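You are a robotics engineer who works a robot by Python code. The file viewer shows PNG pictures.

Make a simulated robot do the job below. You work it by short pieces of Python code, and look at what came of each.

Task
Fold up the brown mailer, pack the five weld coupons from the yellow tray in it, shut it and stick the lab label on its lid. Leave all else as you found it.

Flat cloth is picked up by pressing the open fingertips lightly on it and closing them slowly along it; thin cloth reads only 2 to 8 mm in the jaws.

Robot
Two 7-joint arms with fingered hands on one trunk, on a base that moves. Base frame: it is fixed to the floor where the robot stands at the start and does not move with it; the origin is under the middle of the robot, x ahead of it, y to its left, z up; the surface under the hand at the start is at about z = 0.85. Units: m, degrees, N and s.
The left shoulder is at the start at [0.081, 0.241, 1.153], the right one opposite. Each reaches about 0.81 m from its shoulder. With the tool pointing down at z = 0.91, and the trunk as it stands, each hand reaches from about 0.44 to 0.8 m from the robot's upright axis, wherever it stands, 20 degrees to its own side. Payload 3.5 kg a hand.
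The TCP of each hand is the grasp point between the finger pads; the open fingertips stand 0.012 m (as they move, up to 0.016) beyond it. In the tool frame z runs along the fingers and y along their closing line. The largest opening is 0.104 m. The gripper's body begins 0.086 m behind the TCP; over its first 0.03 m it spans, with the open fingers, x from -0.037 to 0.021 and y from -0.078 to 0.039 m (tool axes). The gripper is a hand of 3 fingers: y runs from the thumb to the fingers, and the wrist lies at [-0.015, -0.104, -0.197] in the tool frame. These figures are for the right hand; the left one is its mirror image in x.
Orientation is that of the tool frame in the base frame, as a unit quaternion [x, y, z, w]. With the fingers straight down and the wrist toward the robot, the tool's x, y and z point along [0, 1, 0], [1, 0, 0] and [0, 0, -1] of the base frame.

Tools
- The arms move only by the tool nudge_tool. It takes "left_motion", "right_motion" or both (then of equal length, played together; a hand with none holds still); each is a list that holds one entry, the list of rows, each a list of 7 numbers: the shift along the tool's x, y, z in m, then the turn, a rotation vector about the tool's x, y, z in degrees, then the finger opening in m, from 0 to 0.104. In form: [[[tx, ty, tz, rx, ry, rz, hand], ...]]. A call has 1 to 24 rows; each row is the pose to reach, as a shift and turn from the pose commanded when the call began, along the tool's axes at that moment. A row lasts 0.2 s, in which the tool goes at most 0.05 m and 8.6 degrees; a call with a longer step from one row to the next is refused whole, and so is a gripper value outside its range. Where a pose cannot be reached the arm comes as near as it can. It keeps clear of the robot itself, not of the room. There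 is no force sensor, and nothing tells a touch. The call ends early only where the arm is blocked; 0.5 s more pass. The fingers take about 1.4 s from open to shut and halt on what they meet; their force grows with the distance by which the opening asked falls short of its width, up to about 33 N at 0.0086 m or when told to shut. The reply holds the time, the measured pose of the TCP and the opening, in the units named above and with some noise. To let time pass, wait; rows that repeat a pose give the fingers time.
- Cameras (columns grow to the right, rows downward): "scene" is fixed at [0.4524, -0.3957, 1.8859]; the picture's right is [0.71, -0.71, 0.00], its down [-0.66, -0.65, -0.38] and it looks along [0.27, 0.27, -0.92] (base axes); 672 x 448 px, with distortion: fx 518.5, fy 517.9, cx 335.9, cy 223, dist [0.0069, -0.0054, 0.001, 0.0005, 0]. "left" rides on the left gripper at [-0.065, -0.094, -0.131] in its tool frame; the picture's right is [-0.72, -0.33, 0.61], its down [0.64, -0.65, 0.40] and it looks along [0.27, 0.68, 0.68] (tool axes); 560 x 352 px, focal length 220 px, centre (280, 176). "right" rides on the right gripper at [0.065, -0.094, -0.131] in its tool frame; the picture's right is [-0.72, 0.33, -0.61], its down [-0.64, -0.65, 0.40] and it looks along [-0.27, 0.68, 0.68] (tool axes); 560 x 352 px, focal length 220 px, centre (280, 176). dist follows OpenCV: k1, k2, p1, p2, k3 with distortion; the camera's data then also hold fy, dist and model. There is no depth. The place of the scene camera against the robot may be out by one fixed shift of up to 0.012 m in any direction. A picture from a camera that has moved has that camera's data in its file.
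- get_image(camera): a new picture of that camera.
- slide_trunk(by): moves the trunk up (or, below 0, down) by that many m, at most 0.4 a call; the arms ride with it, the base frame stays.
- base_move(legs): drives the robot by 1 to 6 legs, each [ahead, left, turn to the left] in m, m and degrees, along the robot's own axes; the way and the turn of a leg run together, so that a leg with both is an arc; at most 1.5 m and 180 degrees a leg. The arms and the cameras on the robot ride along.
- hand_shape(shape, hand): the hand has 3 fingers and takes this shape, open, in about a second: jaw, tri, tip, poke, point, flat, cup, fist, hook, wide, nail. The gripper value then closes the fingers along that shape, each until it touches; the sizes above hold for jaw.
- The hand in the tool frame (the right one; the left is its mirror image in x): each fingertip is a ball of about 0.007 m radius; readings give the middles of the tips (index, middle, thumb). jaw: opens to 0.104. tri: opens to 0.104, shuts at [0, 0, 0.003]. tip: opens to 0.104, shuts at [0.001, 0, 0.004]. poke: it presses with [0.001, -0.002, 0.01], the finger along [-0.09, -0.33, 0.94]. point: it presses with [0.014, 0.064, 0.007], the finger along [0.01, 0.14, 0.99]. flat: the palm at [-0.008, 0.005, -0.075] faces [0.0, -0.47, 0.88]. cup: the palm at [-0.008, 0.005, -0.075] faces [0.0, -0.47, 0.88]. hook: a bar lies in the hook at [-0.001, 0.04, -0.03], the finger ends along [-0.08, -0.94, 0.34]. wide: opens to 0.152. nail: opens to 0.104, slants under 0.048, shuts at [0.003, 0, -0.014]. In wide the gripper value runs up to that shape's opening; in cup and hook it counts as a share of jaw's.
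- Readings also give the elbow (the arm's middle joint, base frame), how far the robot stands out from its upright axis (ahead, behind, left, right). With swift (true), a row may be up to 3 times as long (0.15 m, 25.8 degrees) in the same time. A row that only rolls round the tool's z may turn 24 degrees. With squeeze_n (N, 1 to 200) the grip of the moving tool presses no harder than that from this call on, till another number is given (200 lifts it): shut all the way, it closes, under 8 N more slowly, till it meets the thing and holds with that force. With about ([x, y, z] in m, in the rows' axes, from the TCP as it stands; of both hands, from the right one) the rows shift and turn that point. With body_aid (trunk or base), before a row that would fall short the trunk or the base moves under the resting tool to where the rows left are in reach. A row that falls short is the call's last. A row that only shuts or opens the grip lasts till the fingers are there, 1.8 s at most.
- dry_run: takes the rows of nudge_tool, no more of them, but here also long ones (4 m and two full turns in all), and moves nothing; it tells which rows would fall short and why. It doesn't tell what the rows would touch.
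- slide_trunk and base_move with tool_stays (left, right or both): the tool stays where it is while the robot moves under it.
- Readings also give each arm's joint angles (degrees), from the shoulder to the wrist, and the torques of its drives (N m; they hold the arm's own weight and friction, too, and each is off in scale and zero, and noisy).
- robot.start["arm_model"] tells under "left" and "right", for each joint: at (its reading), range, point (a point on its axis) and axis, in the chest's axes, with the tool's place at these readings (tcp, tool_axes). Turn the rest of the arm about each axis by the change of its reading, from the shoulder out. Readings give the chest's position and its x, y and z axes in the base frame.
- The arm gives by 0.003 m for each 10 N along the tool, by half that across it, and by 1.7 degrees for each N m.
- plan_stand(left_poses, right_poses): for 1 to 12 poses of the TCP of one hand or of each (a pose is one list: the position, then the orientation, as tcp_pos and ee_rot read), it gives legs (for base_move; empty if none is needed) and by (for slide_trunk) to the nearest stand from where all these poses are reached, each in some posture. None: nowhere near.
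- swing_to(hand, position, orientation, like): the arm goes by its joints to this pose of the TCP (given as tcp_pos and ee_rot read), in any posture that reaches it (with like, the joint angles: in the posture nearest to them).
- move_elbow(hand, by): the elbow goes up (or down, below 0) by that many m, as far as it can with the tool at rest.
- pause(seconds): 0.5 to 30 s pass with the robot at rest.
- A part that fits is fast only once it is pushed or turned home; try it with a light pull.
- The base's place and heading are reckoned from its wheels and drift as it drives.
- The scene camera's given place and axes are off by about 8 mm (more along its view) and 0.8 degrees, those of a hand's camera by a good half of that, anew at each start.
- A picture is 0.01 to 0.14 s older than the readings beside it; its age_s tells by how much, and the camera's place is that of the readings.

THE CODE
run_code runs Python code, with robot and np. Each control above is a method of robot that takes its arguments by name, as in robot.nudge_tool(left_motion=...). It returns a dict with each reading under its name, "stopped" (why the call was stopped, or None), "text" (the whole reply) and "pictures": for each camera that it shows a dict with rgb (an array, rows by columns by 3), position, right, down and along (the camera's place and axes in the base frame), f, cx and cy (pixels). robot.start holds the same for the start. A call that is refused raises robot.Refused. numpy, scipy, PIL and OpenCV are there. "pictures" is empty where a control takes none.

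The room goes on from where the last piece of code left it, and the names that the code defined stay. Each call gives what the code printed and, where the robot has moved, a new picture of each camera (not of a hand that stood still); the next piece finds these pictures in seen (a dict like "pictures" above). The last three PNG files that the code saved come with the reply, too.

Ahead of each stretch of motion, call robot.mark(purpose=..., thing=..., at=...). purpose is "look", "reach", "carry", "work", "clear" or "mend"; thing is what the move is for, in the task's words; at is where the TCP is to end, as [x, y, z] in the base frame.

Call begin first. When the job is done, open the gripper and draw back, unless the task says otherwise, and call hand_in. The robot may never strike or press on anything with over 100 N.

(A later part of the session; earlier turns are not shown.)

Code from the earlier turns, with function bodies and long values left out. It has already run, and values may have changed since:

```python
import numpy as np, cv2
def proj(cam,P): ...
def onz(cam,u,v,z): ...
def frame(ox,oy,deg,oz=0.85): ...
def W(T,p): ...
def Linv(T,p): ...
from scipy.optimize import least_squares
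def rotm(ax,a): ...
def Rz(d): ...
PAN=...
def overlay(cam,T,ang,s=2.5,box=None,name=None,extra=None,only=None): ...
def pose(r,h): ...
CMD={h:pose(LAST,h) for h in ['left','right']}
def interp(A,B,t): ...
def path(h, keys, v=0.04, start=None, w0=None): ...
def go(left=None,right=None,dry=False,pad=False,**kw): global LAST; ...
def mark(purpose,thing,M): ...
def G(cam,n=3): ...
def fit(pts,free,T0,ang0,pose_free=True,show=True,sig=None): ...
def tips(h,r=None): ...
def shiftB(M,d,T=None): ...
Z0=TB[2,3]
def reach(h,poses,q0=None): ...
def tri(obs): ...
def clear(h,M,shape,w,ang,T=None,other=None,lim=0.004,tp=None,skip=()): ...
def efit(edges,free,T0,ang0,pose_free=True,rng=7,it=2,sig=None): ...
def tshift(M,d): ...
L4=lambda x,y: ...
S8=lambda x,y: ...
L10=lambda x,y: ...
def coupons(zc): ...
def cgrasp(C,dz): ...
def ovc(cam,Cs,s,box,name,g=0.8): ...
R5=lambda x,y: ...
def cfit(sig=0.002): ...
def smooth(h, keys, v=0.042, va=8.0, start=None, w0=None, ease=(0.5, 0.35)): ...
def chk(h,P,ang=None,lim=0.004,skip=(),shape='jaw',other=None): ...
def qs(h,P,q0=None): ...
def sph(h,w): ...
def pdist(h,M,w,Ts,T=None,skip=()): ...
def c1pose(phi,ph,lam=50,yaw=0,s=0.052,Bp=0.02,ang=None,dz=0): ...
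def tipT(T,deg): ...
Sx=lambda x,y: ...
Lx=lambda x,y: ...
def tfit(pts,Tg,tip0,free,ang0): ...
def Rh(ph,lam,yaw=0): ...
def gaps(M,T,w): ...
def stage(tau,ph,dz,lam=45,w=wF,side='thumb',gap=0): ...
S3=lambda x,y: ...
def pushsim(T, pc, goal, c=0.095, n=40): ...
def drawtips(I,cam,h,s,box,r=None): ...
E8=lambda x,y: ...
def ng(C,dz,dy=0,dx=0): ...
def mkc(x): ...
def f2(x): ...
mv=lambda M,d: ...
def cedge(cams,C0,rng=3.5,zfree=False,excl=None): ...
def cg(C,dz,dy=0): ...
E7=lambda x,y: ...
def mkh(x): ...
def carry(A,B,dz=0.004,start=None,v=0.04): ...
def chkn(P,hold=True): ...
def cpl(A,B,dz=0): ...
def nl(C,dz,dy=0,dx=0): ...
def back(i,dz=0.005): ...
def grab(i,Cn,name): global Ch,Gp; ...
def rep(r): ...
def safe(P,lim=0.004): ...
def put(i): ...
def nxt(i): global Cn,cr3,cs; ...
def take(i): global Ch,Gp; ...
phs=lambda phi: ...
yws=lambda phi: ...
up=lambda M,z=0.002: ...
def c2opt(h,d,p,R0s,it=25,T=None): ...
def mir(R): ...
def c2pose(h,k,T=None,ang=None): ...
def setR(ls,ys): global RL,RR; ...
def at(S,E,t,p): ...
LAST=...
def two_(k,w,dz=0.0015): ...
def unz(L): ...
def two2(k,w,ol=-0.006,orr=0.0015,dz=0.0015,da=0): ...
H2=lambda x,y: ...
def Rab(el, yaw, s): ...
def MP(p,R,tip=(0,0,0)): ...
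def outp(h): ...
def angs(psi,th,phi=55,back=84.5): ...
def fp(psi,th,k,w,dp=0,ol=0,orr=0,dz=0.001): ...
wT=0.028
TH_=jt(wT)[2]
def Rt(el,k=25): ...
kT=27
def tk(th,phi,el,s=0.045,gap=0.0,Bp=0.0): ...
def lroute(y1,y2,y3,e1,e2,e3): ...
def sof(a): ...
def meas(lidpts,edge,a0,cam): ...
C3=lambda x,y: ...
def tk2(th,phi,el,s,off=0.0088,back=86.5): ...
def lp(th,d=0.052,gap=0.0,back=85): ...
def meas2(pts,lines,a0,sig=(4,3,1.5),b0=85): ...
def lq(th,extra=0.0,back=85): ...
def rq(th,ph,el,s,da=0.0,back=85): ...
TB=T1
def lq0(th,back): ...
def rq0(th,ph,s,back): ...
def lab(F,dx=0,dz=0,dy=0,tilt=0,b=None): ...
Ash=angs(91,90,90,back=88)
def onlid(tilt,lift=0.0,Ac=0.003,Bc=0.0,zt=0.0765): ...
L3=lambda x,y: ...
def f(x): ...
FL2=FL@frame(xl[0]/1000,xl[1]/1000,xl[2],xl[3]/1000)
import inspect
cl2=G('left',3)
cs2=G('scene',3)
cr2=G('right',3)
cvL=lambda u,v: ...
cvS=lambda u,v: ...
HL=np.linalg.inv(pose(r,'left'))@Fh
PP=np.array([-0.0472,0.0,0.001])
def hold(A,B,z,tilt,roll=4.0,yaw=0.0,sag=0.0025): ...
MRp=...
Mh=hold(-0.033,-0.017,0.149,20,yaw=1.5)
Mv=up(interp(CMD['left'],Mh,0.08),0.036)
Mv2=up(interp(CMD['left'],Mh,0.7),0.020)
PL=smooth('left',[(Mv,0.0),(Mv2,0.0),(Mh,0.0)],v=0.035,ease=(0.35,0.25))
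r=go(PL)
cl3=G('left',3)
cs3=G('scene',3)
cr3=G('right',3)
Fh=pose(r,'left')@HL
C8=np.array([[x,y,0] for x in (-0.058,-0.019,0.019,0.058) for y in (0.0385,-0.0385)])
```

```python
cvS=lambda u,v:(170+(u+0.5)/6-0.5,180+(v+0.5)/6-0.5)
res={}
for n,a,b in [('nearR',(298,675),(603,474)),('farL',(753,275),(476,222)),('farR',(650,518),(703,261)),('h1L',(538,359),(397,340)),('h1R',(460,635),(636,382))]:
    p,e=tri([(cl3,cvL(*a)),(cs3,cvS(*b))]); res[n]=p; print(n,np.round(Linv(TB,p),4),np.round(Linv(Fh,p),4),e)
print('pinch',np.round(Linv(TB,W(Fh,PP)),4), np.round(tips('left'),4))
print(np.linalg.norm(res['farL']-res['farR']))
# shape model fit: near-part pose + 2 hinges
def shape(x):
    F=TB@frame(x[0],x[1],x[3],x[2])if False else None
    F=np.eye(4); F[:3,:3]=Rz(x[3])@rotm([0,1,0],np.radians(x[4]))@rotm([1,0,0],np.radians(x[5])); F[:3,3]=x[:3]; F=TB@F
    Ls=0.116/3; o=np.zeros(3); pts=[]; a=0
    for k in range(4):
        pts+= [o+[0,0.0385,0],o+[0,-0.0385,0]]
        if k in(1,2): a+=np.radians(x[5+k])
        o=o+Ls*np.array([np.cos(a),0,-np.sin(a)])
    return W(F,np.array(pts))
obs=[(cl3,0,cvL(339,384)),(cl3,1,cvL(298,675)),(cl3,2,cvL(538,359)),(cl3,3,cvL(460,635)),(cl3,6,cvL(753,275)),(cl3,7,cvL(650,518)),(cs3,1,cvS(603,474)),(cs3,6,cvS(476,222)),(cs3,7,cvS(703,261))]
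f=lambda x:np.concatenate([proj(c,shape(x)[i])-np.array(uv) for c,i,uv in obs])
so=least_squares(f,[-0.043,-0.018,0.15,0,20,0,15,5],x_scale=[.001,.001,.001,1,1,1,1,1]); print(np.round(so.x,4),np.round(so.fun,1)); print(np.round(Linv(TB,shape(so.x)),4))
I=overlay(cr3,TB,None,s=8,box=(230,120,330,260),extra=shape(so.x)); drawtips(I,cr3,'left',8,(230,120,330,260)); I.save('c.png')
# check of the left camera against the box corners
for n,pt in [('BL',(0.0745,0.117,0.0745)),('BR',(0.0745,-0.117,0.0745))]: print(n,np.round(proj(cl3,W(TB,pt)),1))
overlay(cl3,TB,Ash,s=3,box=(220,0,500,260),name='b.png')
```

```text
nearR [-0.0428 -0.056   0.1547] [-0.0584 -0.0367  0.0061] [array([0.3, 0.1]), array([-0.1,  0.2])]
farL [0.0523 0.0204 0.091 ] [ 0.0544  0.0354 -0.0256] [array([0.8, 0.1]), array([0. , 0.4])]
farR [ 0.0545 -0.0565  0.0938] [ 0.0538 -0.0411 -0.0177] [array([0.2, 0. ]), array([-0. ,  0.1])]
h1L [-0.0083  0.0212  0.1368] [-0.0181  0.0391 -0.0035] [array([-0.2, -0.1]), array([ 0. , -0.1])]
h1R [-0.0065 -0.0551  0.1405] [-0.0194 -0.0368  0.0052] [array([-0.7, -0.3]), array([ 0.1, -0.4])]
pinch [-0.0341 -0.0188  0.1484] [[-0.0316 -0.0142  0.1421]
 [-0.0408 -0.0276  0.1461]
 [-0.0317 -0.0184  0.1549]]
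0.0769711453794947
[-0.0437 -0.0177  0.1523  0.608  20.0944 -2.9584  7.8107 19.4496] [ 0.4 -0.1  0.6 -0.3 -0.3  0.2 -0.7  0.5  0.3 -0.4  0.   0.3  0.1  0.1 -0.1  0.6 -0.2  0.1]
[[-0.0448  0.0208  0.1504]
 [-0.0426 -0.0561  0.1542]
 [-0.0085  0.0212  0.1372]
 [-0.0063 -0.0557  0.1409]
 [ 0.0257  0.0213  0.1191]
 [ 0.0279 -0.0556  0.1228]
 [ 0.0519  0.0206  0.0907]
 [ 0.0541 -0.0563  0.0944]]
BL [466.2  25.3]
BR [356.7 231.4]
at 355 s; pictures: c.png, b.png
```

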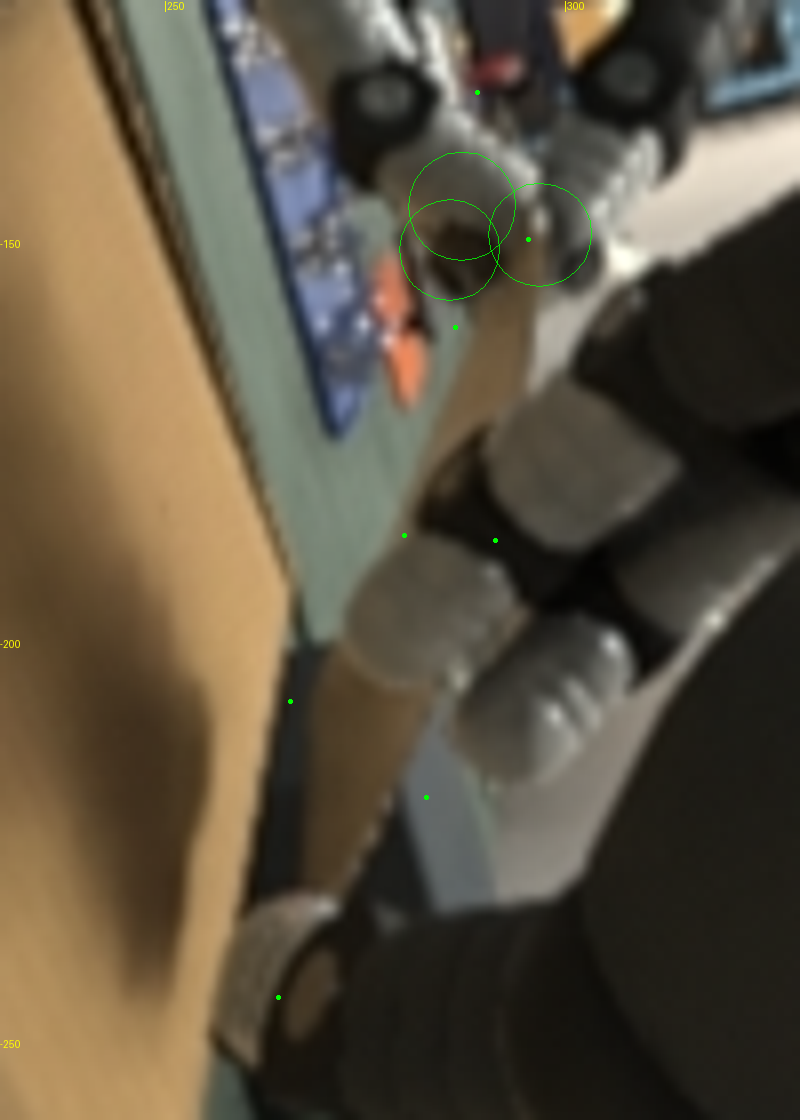

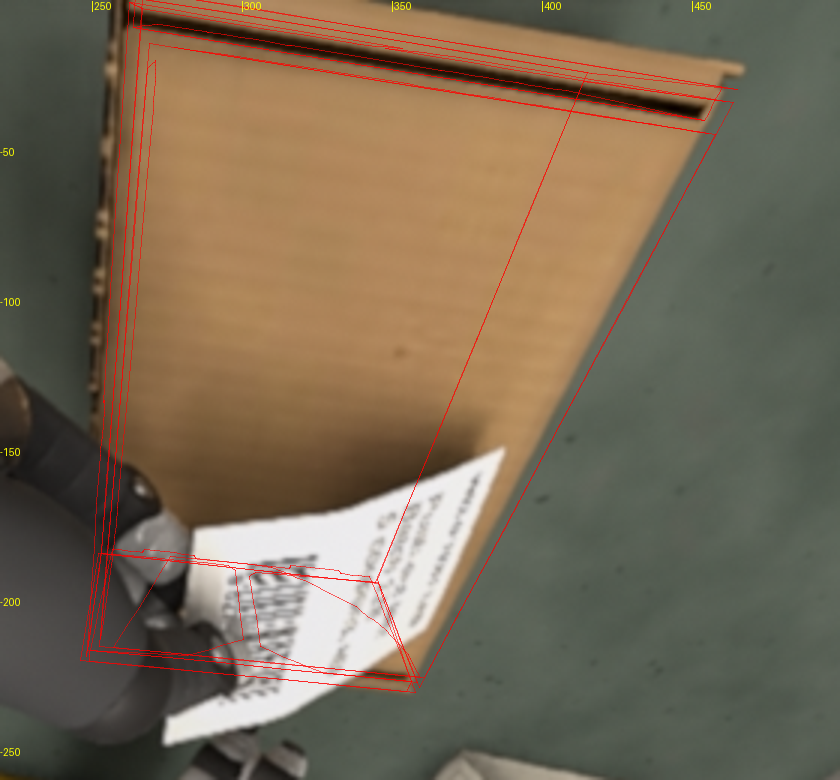

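```python
Ka=hold(-0.028,-0.0165,0.132,20,roll=7,yaw=0.9); Kb=hold(-0.037,-0.0165,0.119,23,roll=7,yaw=0.9); Kc=hold(-0.039,-0.0165,0.109,26,roll=7,yaw=0.9)
PL=path('left',[(Ka,0.0,0.007),(Kb,0.0,0.006),(Kc,0.0,0.005)])
chk('left',PL,Ash,skip=('LABEL',),lim=0.012)
d=go(PL,dry=True)
if 'every row is in reach' in d['text']:
    mark('carry','lab label',Kc)
    r=go(PL)
    cl4=G('left',3); cs4=G('scene',3); cr4=G('right',3)
    TGT=W(TB,np.array([[x-0.002,y-0.018,0.074] for x in (-0.058,-0.019,0.019,0.058) for y in (0.0385,-0.0385)]))
    overlay(cl4,TB,None,s=4,box=(200,80,460,280),name='b.png',extra=TGT)
    overlay(cs4,TB,None,s=6,box=(170,180,340,320),name='a.png',extra=TGT)
    overlay(cr4,TB,None,s=5,box=(180,100,380,300),name='c.png',extra=TGT)
```

```text
0 [-0.033 -0.015  0.146] 0.0 16 
1 [-0.031 -0.015  0.14 ] 0.0 17 
2 [-0.03  -0.014  0.134] 0.0 17 
3 [-0.033 -0.014  0.13 ] 0.0 18 
4 [-0.036 -0.014  0.126] 0.0 18 
5 [-0.039 -0.014  0.121] 0.0 18 
6 [-0.039 -0.014  0.118] 0.0 18 
7 [-0.04  -0.014  0.115] 0.0 19 
8 [-0.041 -0.014  0.111] 0.0 19 
9 rows; every row is in reach
left fingertips at the last pose, as now bent (base frame): [[0.561, -0.058, 0.954], [0.56, -0.074, 0.959], [0.564, -0.062, 0.966]]
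t 356.8 stopped None
  left box [-0.0401 -0.0139  0.1091] err [ 0.5  0.5 -2.4] deg 0.2 w 0.0001 jaw q [61, 28, -69, 124, -129, 81, 50] F [ 0.4 -0.3  0.6]
  right box [-0.0051 -0.1045  0.1261] err [ 0.9  2.5 -2.3] deg 0.3 w 0.0275 jaw q [42, 48, -41, 110, -76, 49, 100] F [ 1.1  2.6 -1.2]
at 357 s; pictures: scene, left, b.png, a.png, c.png
```

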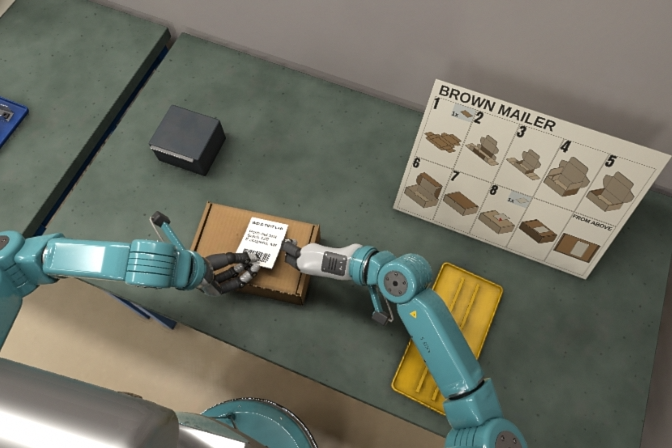

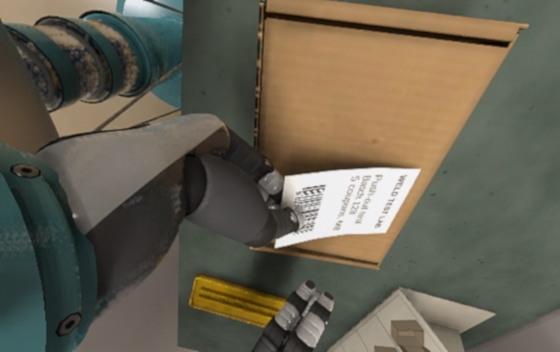

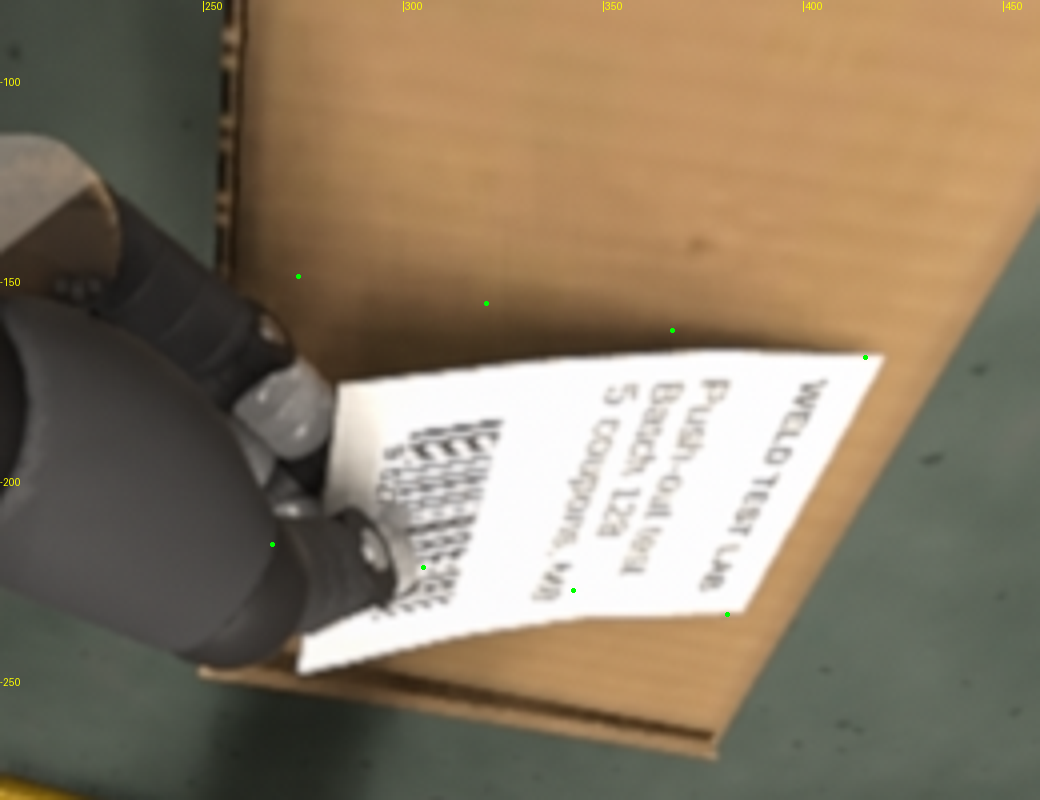

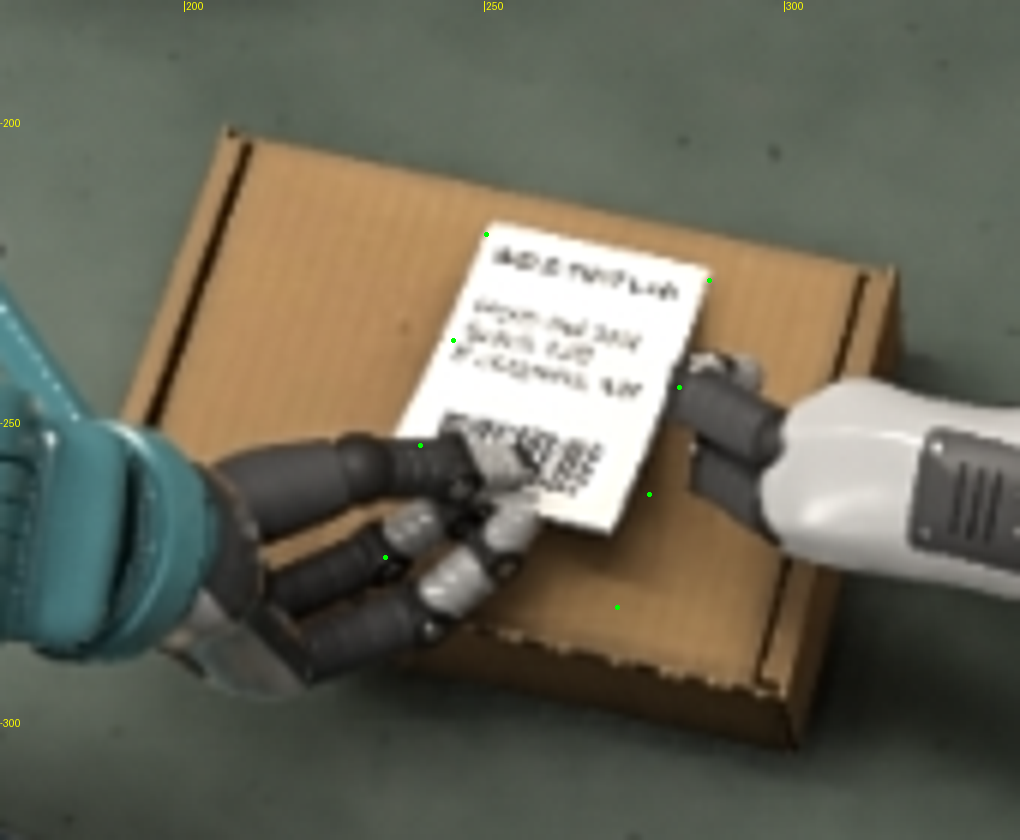

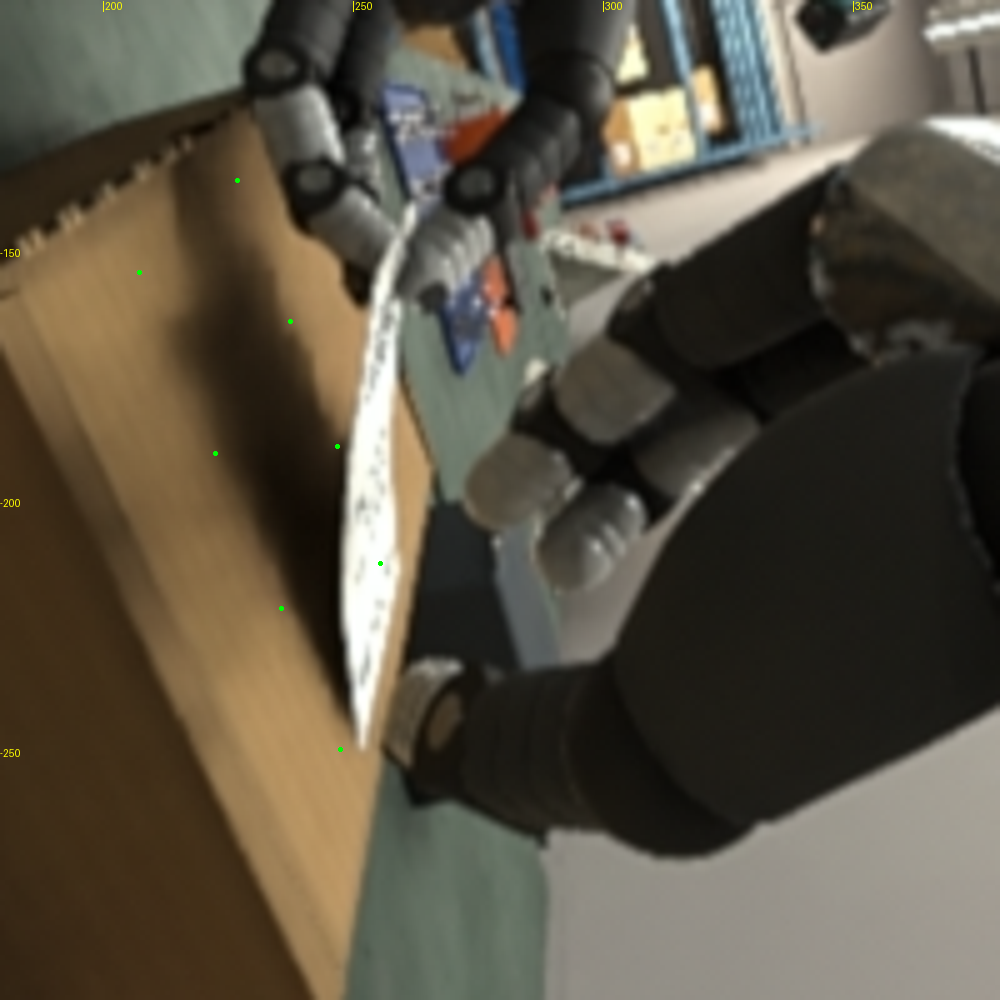

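```python
RP=lambda A,B,z: MP((A,B,z),Rt(60,kT),TH_)
Mp=RP(0.047,-0.019,0.0805)
PR=smooth('right',[(RP(0.035,-0.065,0.117),wT),(RP(0.047,-0.019,0.108),wT),(RP(0.047,-0.019,0.088),wT)],v=0.03,ease=(0.5,0.25))
PR+=path('right',[(Mp,wT,0.004)],start=PR[-1][0],w0=wT)
chk('right',PR,Ash,lim=0.012,other=('left',CMD['left'],'jaw',0.0),skip=('tuck','back','front'))
d=go(right=PR,dry=True)
print(np.round(Linv(TB,W(Mp,LAST['right_fingertips'])),4))
```

```text
0 [ 0.002 -0.093  0.128] 0.028 36 
1 [ 0.014 -0.072  0.127] 0.028 38 
2 [ 0.025 -0.049  0.126] 0.028 41 
3 [ 0.035 -0.026  0.123] 0.028 44 
4 [ 0.039 -0.009  0.116] 0.028 46 
5 [ 0.041 -0.002  0.106] 0.028 48 
6 [ 0.041 -0.001  0.098] 0.028 49 thumb1|lid:5
7 [ 0.041 -0.001  0.095] 0.028 49 thumb1|lid:1 thumb2|lid:11
8 [ 0.041 -0.001  0.091] 0.028 50 thumb1|lid:-3 thumb2|lid:8 index1|lid:11
9 rows; every row is in reach
right fingertips at the last pose, as now bent (base frame): [[0.602, 0.007, 0.943], [0.614, 0.015, 0.952], [0.635, -0.018, 0.93]]
[[ 0.0325  0.0204  0.0935]
 [ 0.0478  0.0194  0.1025]
 [ 0.0469 -0.0194  0.0797]]
at 357 s; pictures: scene
```

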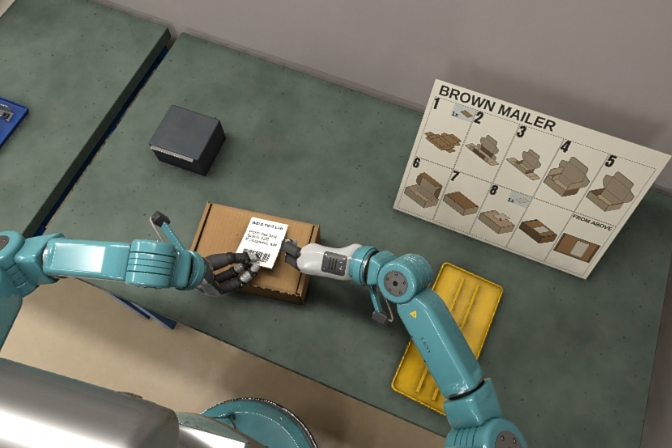

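```python
mark('work','lab label',Mp)
r=go(right=PR)
print(np.round(tips('right'),4))
cl5=G('left',3); cs5=G('scene',3); cr5=G('right',3)
overlay(cl5,TB,None,s=4,box=(200,80,460,280),name='b.png',extra=TGT)
overlay(cs5,TB,None,s=6,box=(170,180,340,320),name='a.png',extra=TGT)
overlay(cr5,TB,None,s=5,box=(180,100,380,300),name='c.png',extra=TGT)
```

```text
t 359.1 stopped None
  left box [-0.0399 -0.0137  0.1087] err [ 0.7  0.6 -2.8] deg 0.2 w 0.0001 jaw q [61, 28, -69, 124, -129, 81, 50] F [-1.9 -0.3  1.7]
  right box [ 0.0426 -0.0021  0.0929] err [ 1.6 -1.1  2. ] deg 0.4 w 0.0259 jaw q [50, 29, -51, 94, -88, 46, 103] F [ 2.1  2.6 -8. ]
[[ 0.034   0.0193  0.0954]
 [ 0.0493  0.0184  0.1044]
 [ 0.0491 -0.0188  0.085 ]]
at 359 s; pictures: scene, right, b.png, a.png, c.png
```

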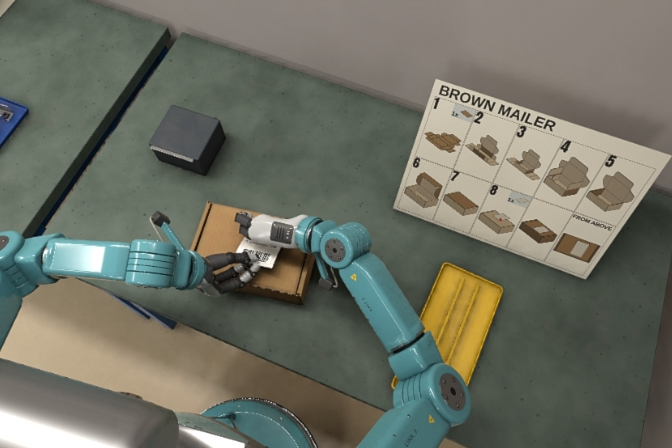

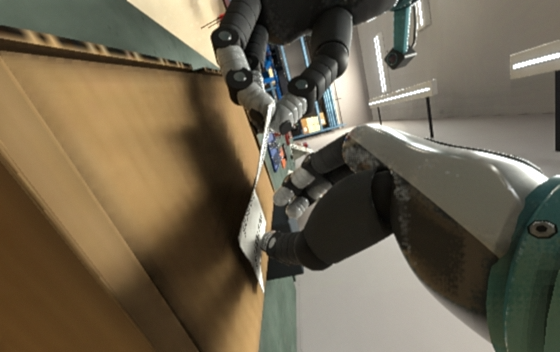

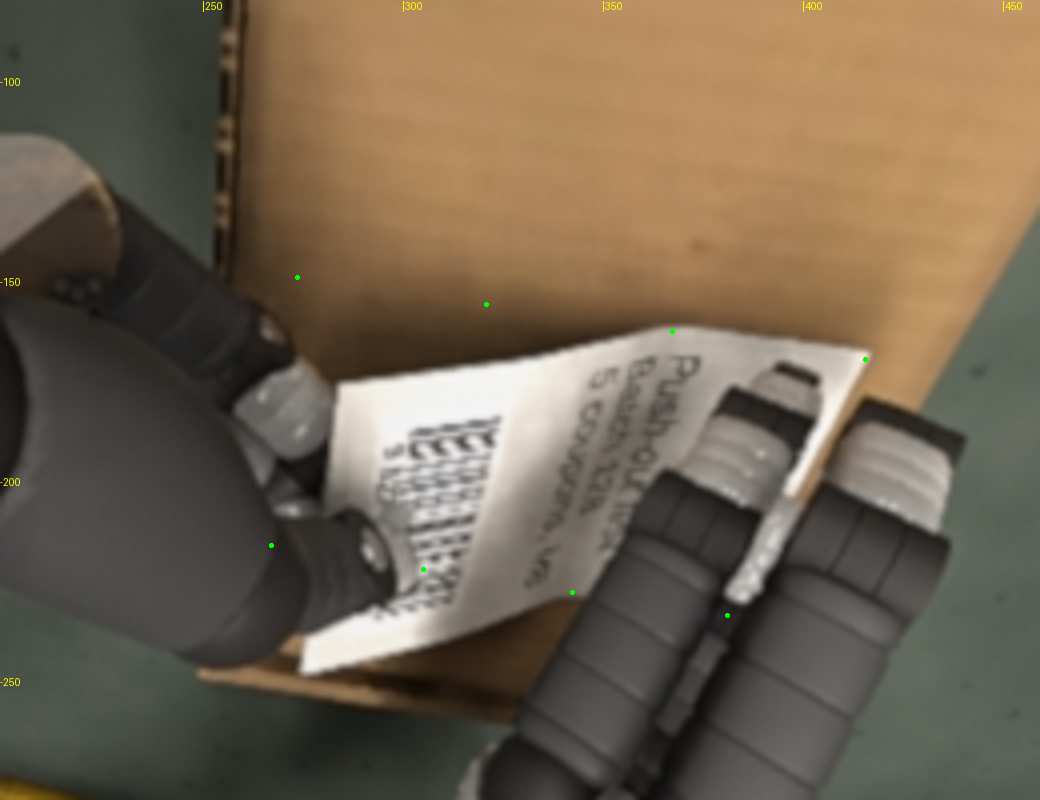

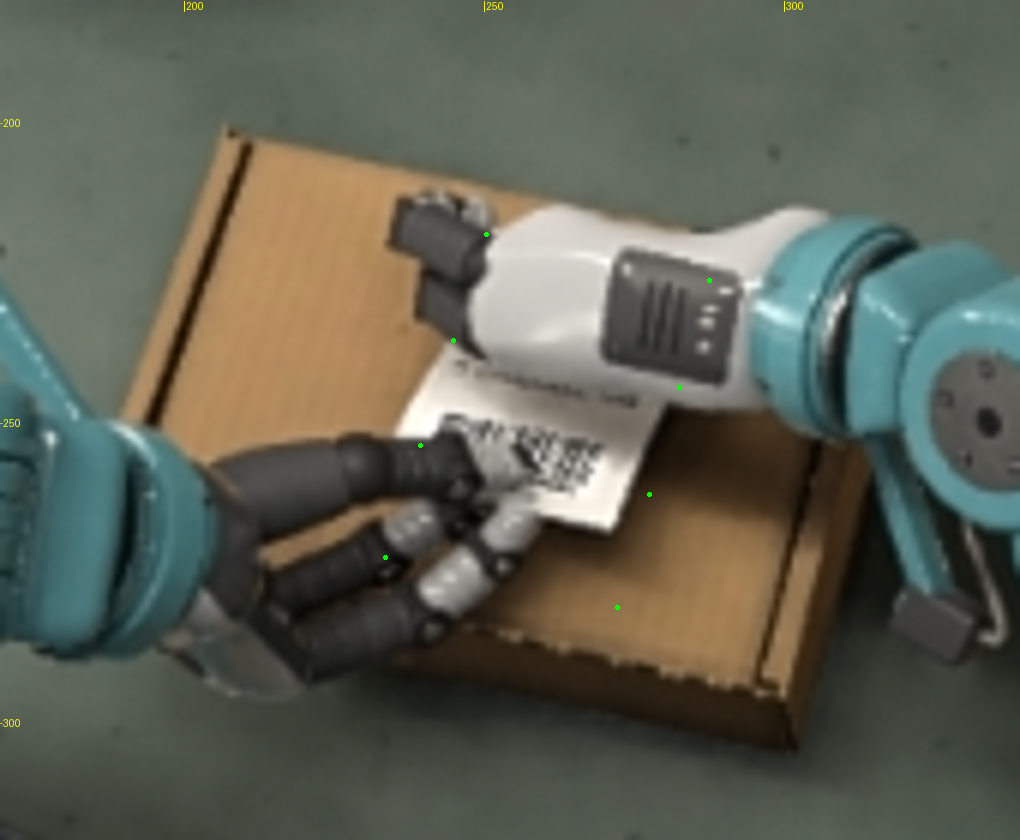

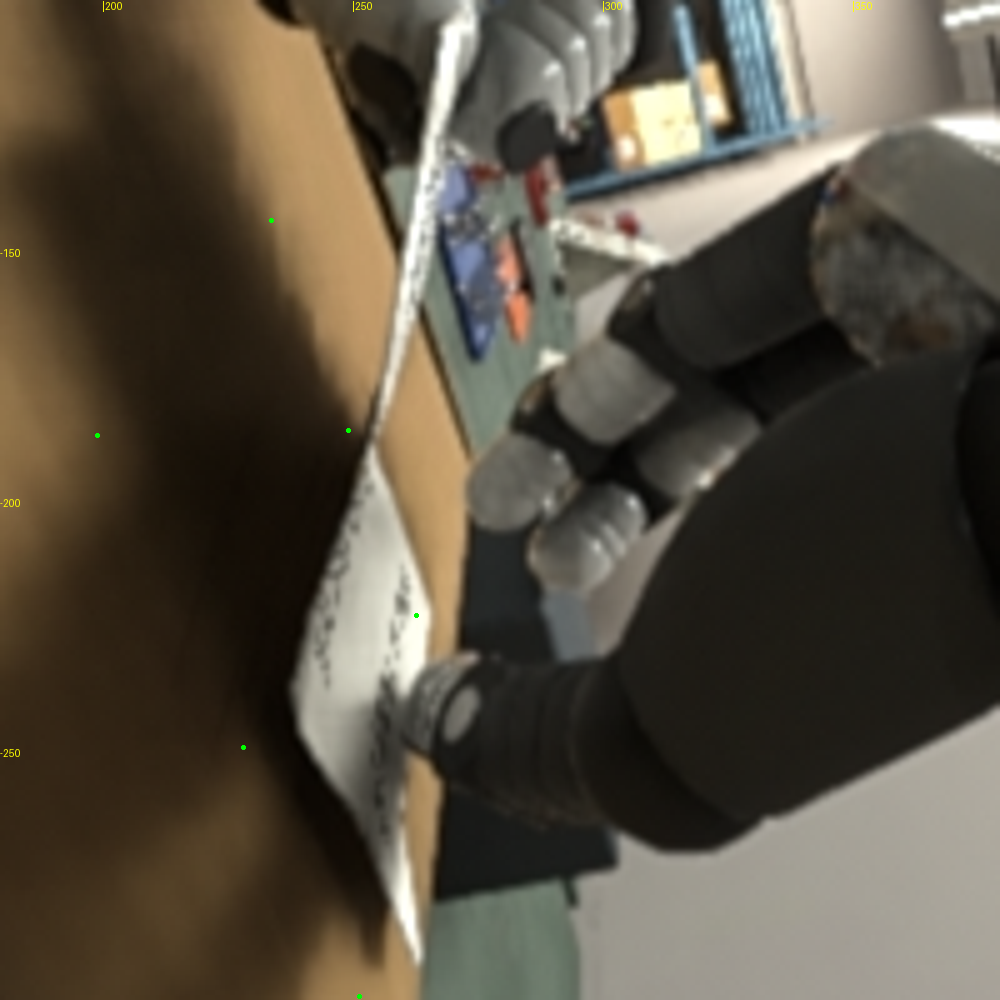

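```python
cr5=G('right',8)
c=dict(cr5); c['rgb']=(255*(np.asarray(cr5['rgb'])/255.)**0.55).astype(np.uint8)
I=overlay(c,TB,None,s=8,box=(200,170,310,310),extra=W(TB,np.array([[x,y,0.075] for x in (0.02,0.04,0.058) for y in (0.0205,-0.0565)]))); drawtips(I,c,'right',8,(200,170,310,310)); I.save('c.png')
overlay(c,TB,Ash,s=2,name='b.png',only=['lid','back','front'])
cvR=lambda u,v:(180+(u+0.5)/5-0.5,100+(v+0.5)/5-0.5)
for n,obs in [('farL',[(cl5,cvL(871,351)),(cr5,cvR(431,610))]),('h2L',[(cl5,cvL(672,325)),(cr5,cvR(371,445))]),('h2R',[(cl5,cvL(566,601)),(cr5,cvR(293,688))])]:
    p,e=tri(obs); print(n,np.round(Linv(TB,p),4),e)
print(np.round(Linv(TB,cr5['position']),4))
for z in (0.074,0.076,0.078,0.080): print(z,np.round(Linv(TB,onz(cr5,*cvR(420,962),Z0+z)),4),np.round(Linv(TB,onz(cr5,*cvR(297,725),Z0+z)),4))
```

```text
farL [0.0561 0.0228 0.0758] [array([1. , 0.8]), array([-0.8, -0.6])]
h2L [0.0185 0.0215 0.0756] [array([2.8, 1.8]), array([-2. , -2.2])]
h2R [ 0.0135 -0.0532  0.0804] [array([-0.2, -0.2]), array([0.4, 0.3])]
[-0.0539 -0.1479  0.1238]
0.074 [ 0.0747 -0.0371  0.074 ] [ 0.0262 -0.0426  0.074 ]
0.076 [ 0.0696 -0.0415  0.076 ] [ 0.0229 -0.0469  0.076 ]
0.078 [ 0.0644 -0.046   0.078 ] [ 0.0197 -0.0511  0.078 ]
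0.08 [ 0.0592 -0.0504  0.08  ] [ 0.0165 -0.0553  0.08  ]
at 359 s; pictures: c.png, b.png
```

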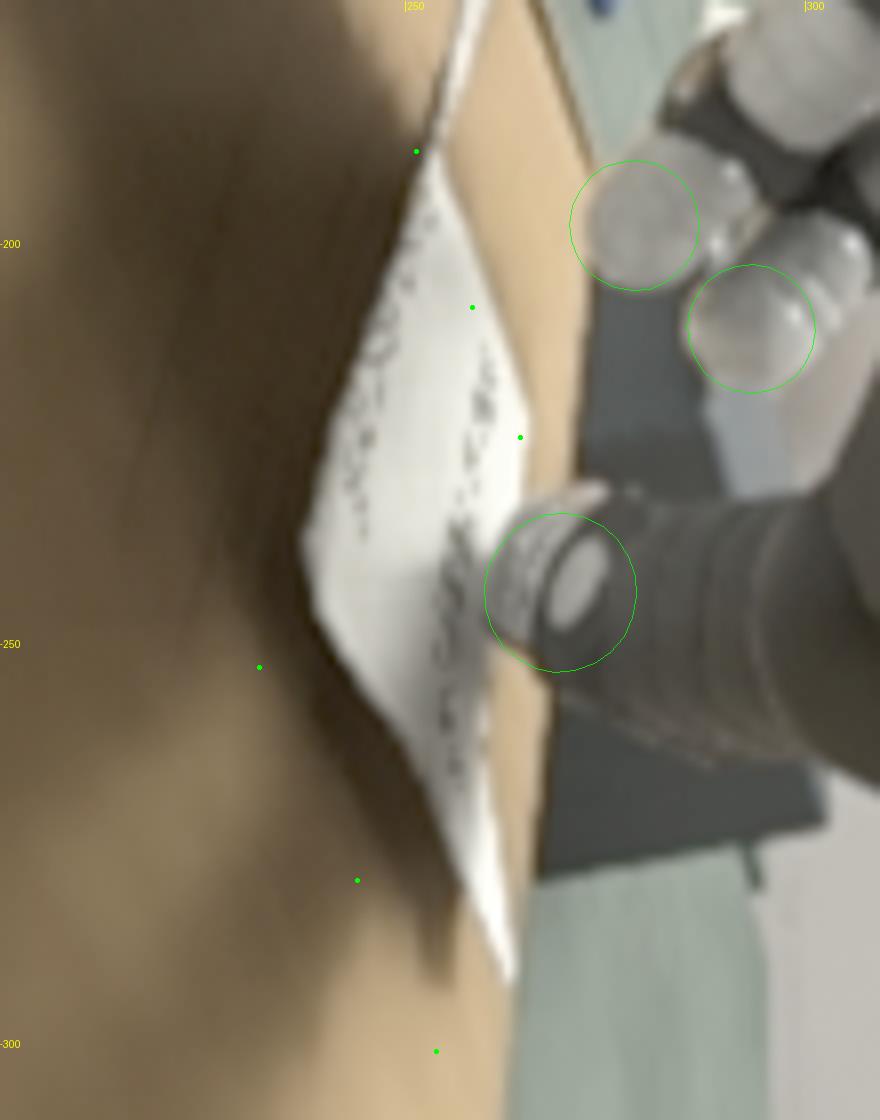

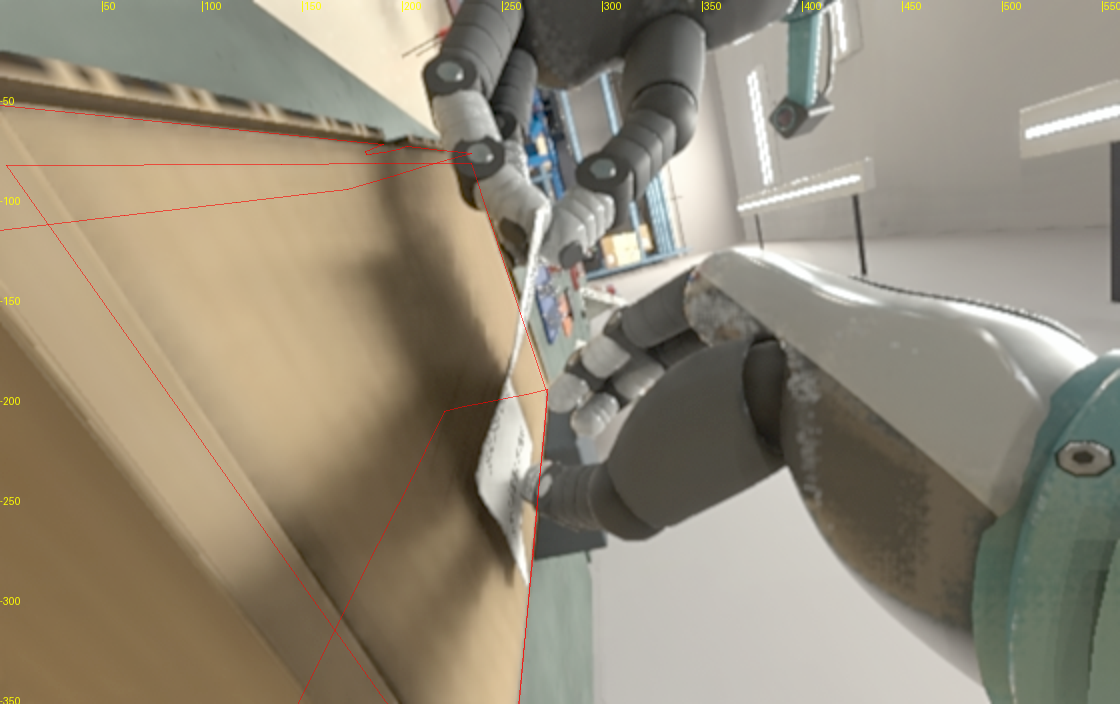

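```python
ML0=CMD['left'].copy()
Ma=tshift(ML0,(0,0,-0.035))
Mb=shiftB(tshift(ML0,(0,0,-0.05)),(0.0,0.085,0.035))
PL=smooth('left',[(Ma,0.013),(Mb,0.03)],v=0.03,w0=0.013,ease=(0.3,0.4))
chk('left',PL,Ash,lim=0.012,skip=('LABEL',))
print(clear('left',ML0,'jaw',0.013,Ash,lim=0.012,skip=('LABEL',)))
for M,w in PL: print(np.round(Linv(TB,W(M,[[-0.006,0.007+w/2,0.004],[0,-0.008-w/2,0.003]])),3).tolist())
d=go(PL,dry=True)
for p in [(-0.05,0.012),(-0.05,-0.046),(0.05,0.012),(0.05,-0.046)]:
    M=RP(*p,0.082); print(p,reach('right',[M]),clear('right',M,'jaw',wT,Ash,lim=0.03,other=('left',Mb,'jaw',0.03),skip=[k for k in PAN]))
```

```text
0 [-0.046 -0.007  0.116] 0.013 17 
1 [-0.053  0.005  0.122] 0.014 14 
2 [-0.06   0.025  0.132] 0.017 11 
3 [-0.065  0.049  0.142] 0.021 7 
4 [-0.069  0.072  0.153] 0.025 4 
5 [-0.071  0.091  0.161] 0.028 3 
6 [-0.073  0.103  0.167] 0.03 2 
index3|front:9 index3|tuck:10 index3|lid:10 index2|front:11 index2|tuck:11 index2|lid:11
[[-0.046, -0.004, 0.1], [-0.038, -0.011, 0.127]]
[[-0.053, 0.009, 0.106], [-0.044, 0.001, 0.134]]
[[-0.06, 0.029, 0.115], [-0.05, 0.021, 0.145]]
[[-0.066, 0.053, 0.124], [-0.055, 0.045, 0.158]]
[[-0.071, 0.077, 0.133], [-0.058, 0.068, 0.17]]
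[[-0.074, 0.095, 0.14], [-0.06, 0.087, 0.18]]
[[-0.076, 0.108, 0.144], [-0.061, 0.099, 0.186]]
7 rows; every row is in reach
left fingertips at the last pose, as now bent (base frame): [[0.469, 0.023, 1.01], [0.469, 0.006, 1.014], [0.473, 0.019, 1.021]]
(-0.05, 0.012) [27] index3|OTHER:28 middle3|OTHER:29 index2|OTHER:29
(-0.05, -0.046) [25] 
(0.05, 0.012) [48] 
(0.05, -0.046) [50]
at 359 s; pictures: scene
```

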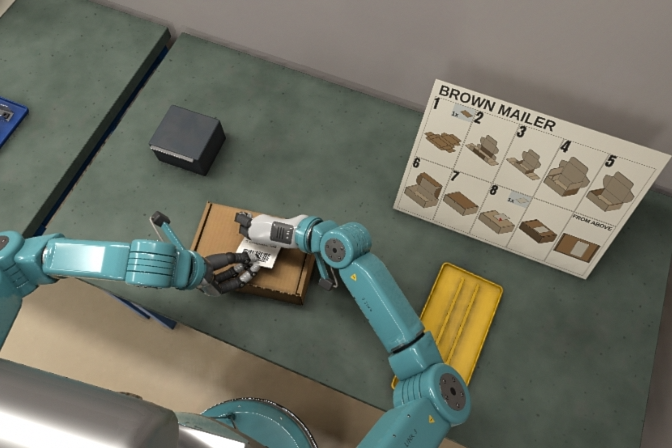

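```python
def yawB(M,a):
    N=M.copy(); N[:3,:3]=Rz(a)@M[:3,:3]; return N
for yw,end in [(0,(-0.01,0.17,0.03)),(-15,(-0.02,0.16,0.03)),(-25,(-0.02,0.16,0.03))]:
    Ma=shiftB(ML0,(-0.028,0.022,0.001))
    Ma2=yawB(shiftB(ML0,(-0.034,0.07,0.010)),yw*0.4)
    Mb=yawB(shiftB(ML0,end),yw)
    PL=smooth('left',[(Ma,0.013),(Ma2,0.016),(Mb,0.04)],v=0.035,w0=0.013,ease=(0.25,0.4))
    print(yw); chk('left',PL,Ash,lim=0.009,skip=('LABEL','tuck','front'))
for M,w in PL: print(np.round(Linv(TB,W(M,[[-0.006,0.007+w/2,0.004],[0,-0.008-w/2,0.003]])),3).tolist())
d=go(PL,dry=True)
```

```text
0
0 [-0.048 -0.008  0.112] 0.013 17 
1 [-0.059  0.003  0.113] 0.013 14 
2 [-0.07   0.025  0.116] 0.014 9 
3 [-0.071  0.056  0.122] 0.018 6 
4 [-0.066  0.086  0.128] 0.024 5 
5 [-0.06   0.116  0.134] 0.031 5 
6 [-0.054  0.14   0.138] 0.036 6 
7 [-0.051  0.156  0.141] 0.04 7 
-15
0 [-0.049 -0.007  0.112] 0.013 17 
1 [-0.061  0.006  0.113] 0.013 13 
2 [-0.072  0.033  0.117] 0.015 9 
3 [-0.071  0.067  0.124] 0.02 8 
4 [-0.067  0.1    0.131] 0.028 8 
5 [-0.063  0.128  0.138] 0.035 10 
6 [-0.061  0.146  0.141] 0.04 12 
-25
0 [-0.049 -0.007  0.112] 0.013 17 
1 [-0.061  0.006  0.113] 0.013 13 
2 [-0.072  0.033  0.117] 0.015 10 
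3 [-0.071  0.067  0.124] 0.02 9 
4 [-0.067  0.1    0.131] 0.028 11 
5 [-0.063  0.128  0.138] 0.035 14 
6 [-0.061  0.146  0.141] 0.04 17 
[[-0.049, -0.004, 0.097], [-0.041, -0.011, 0.124]]
[[-0.061, 0.01, 0.098], [-0.053, 0.003, 0.125]]
[[-0.071, 0.037, 0.102], [-0.063, 0.029, 0.13]]
[[-0.071, 0.071, 0.106], [-0.062, 0.061, 0.139]]
[[-0.069, 0.105, 0.11], [-0.057, 0.093, 0.15]]
[[-0.066, 0.135, 0.113], [-0.053, 0.119, 0.159]]
[[-0.063, 0.153, 0.115], [-0.05, 0.135, 0.165]]
7 rows; every row is in reach
left fingertips at the last pose, as now bent (base frame): [[0.458, 0.064, 0.985], [0.45, 0.049, 0.989], [0.459, 0.059, 0.996]]
at 359 s; pictures: scene
```

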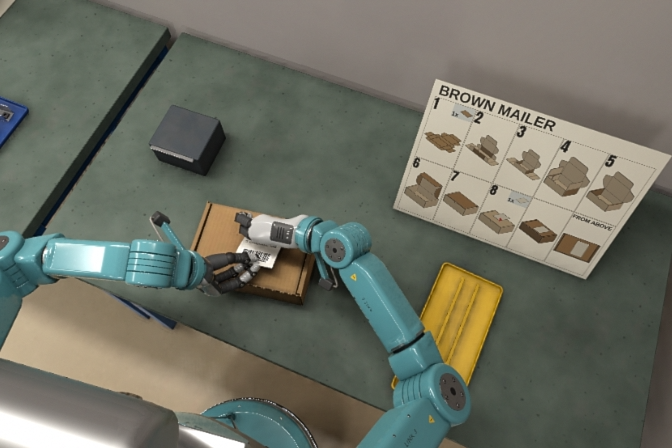

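```python
mark('clear','lab label',Mb)
r=go(left=[(ML0,0.013)])
r=go(PL)
cl6=G('left',4); cs6=G('scene',3); cr6=G('right',6)
overlay(cl6,TB,None,s=2,name='b.png',extra=TGT)
overlay(cs6,TB,None,s=6,box=(170,180,340,320),name='a.png',extra=TGT)
c=dict(cr6); c['rgb']=(255*(np.asarray(cr6['rgb'])/255.)**0.6).astype(np.uint8)
overlay(c,TB,None,s=4,box=(100,50,340,310),name='c.png',extra=TGT)
```

```text
t 360.6 stopped None
  left box [-0.0403 -0.0149  0.11  ] err [ 0.3 -0.5 -1.5] deg 0.2 w 0.0128 jaw q [61, 28, -69, 124, -129, 81, 50] F [-0.8  0.9  1.2]
  right box [ 0.0414 -0.0002  0.0945] err [0.4 0.8 3.6] deg 0.5 w 0.0271 jaw q [50, 29, -51, 95, -88, 45, 103] F [  0.4  -0.1 -10.9]
t 363.2 stopped None
  left box [-0.061   0.1445  0.1386] err [-0.4 -1.1 -2.9] deg 0.3 w 0.036 jaw q [59, 64, -57, 127, -89, 71, -4] F [ 0.2 -0.7 -0.3]
  right box [ 0.0402 -0.0018  0.0946] err [-0.8 -0.8  3.7] deg 0.3 w 0.0265 jaw q [50, 29, -51, 95, -88, 46, 103] F [  3.3   3.2 -10.7]
at 363 s; pictures: scene, left, b.png, a.png, c.png
```

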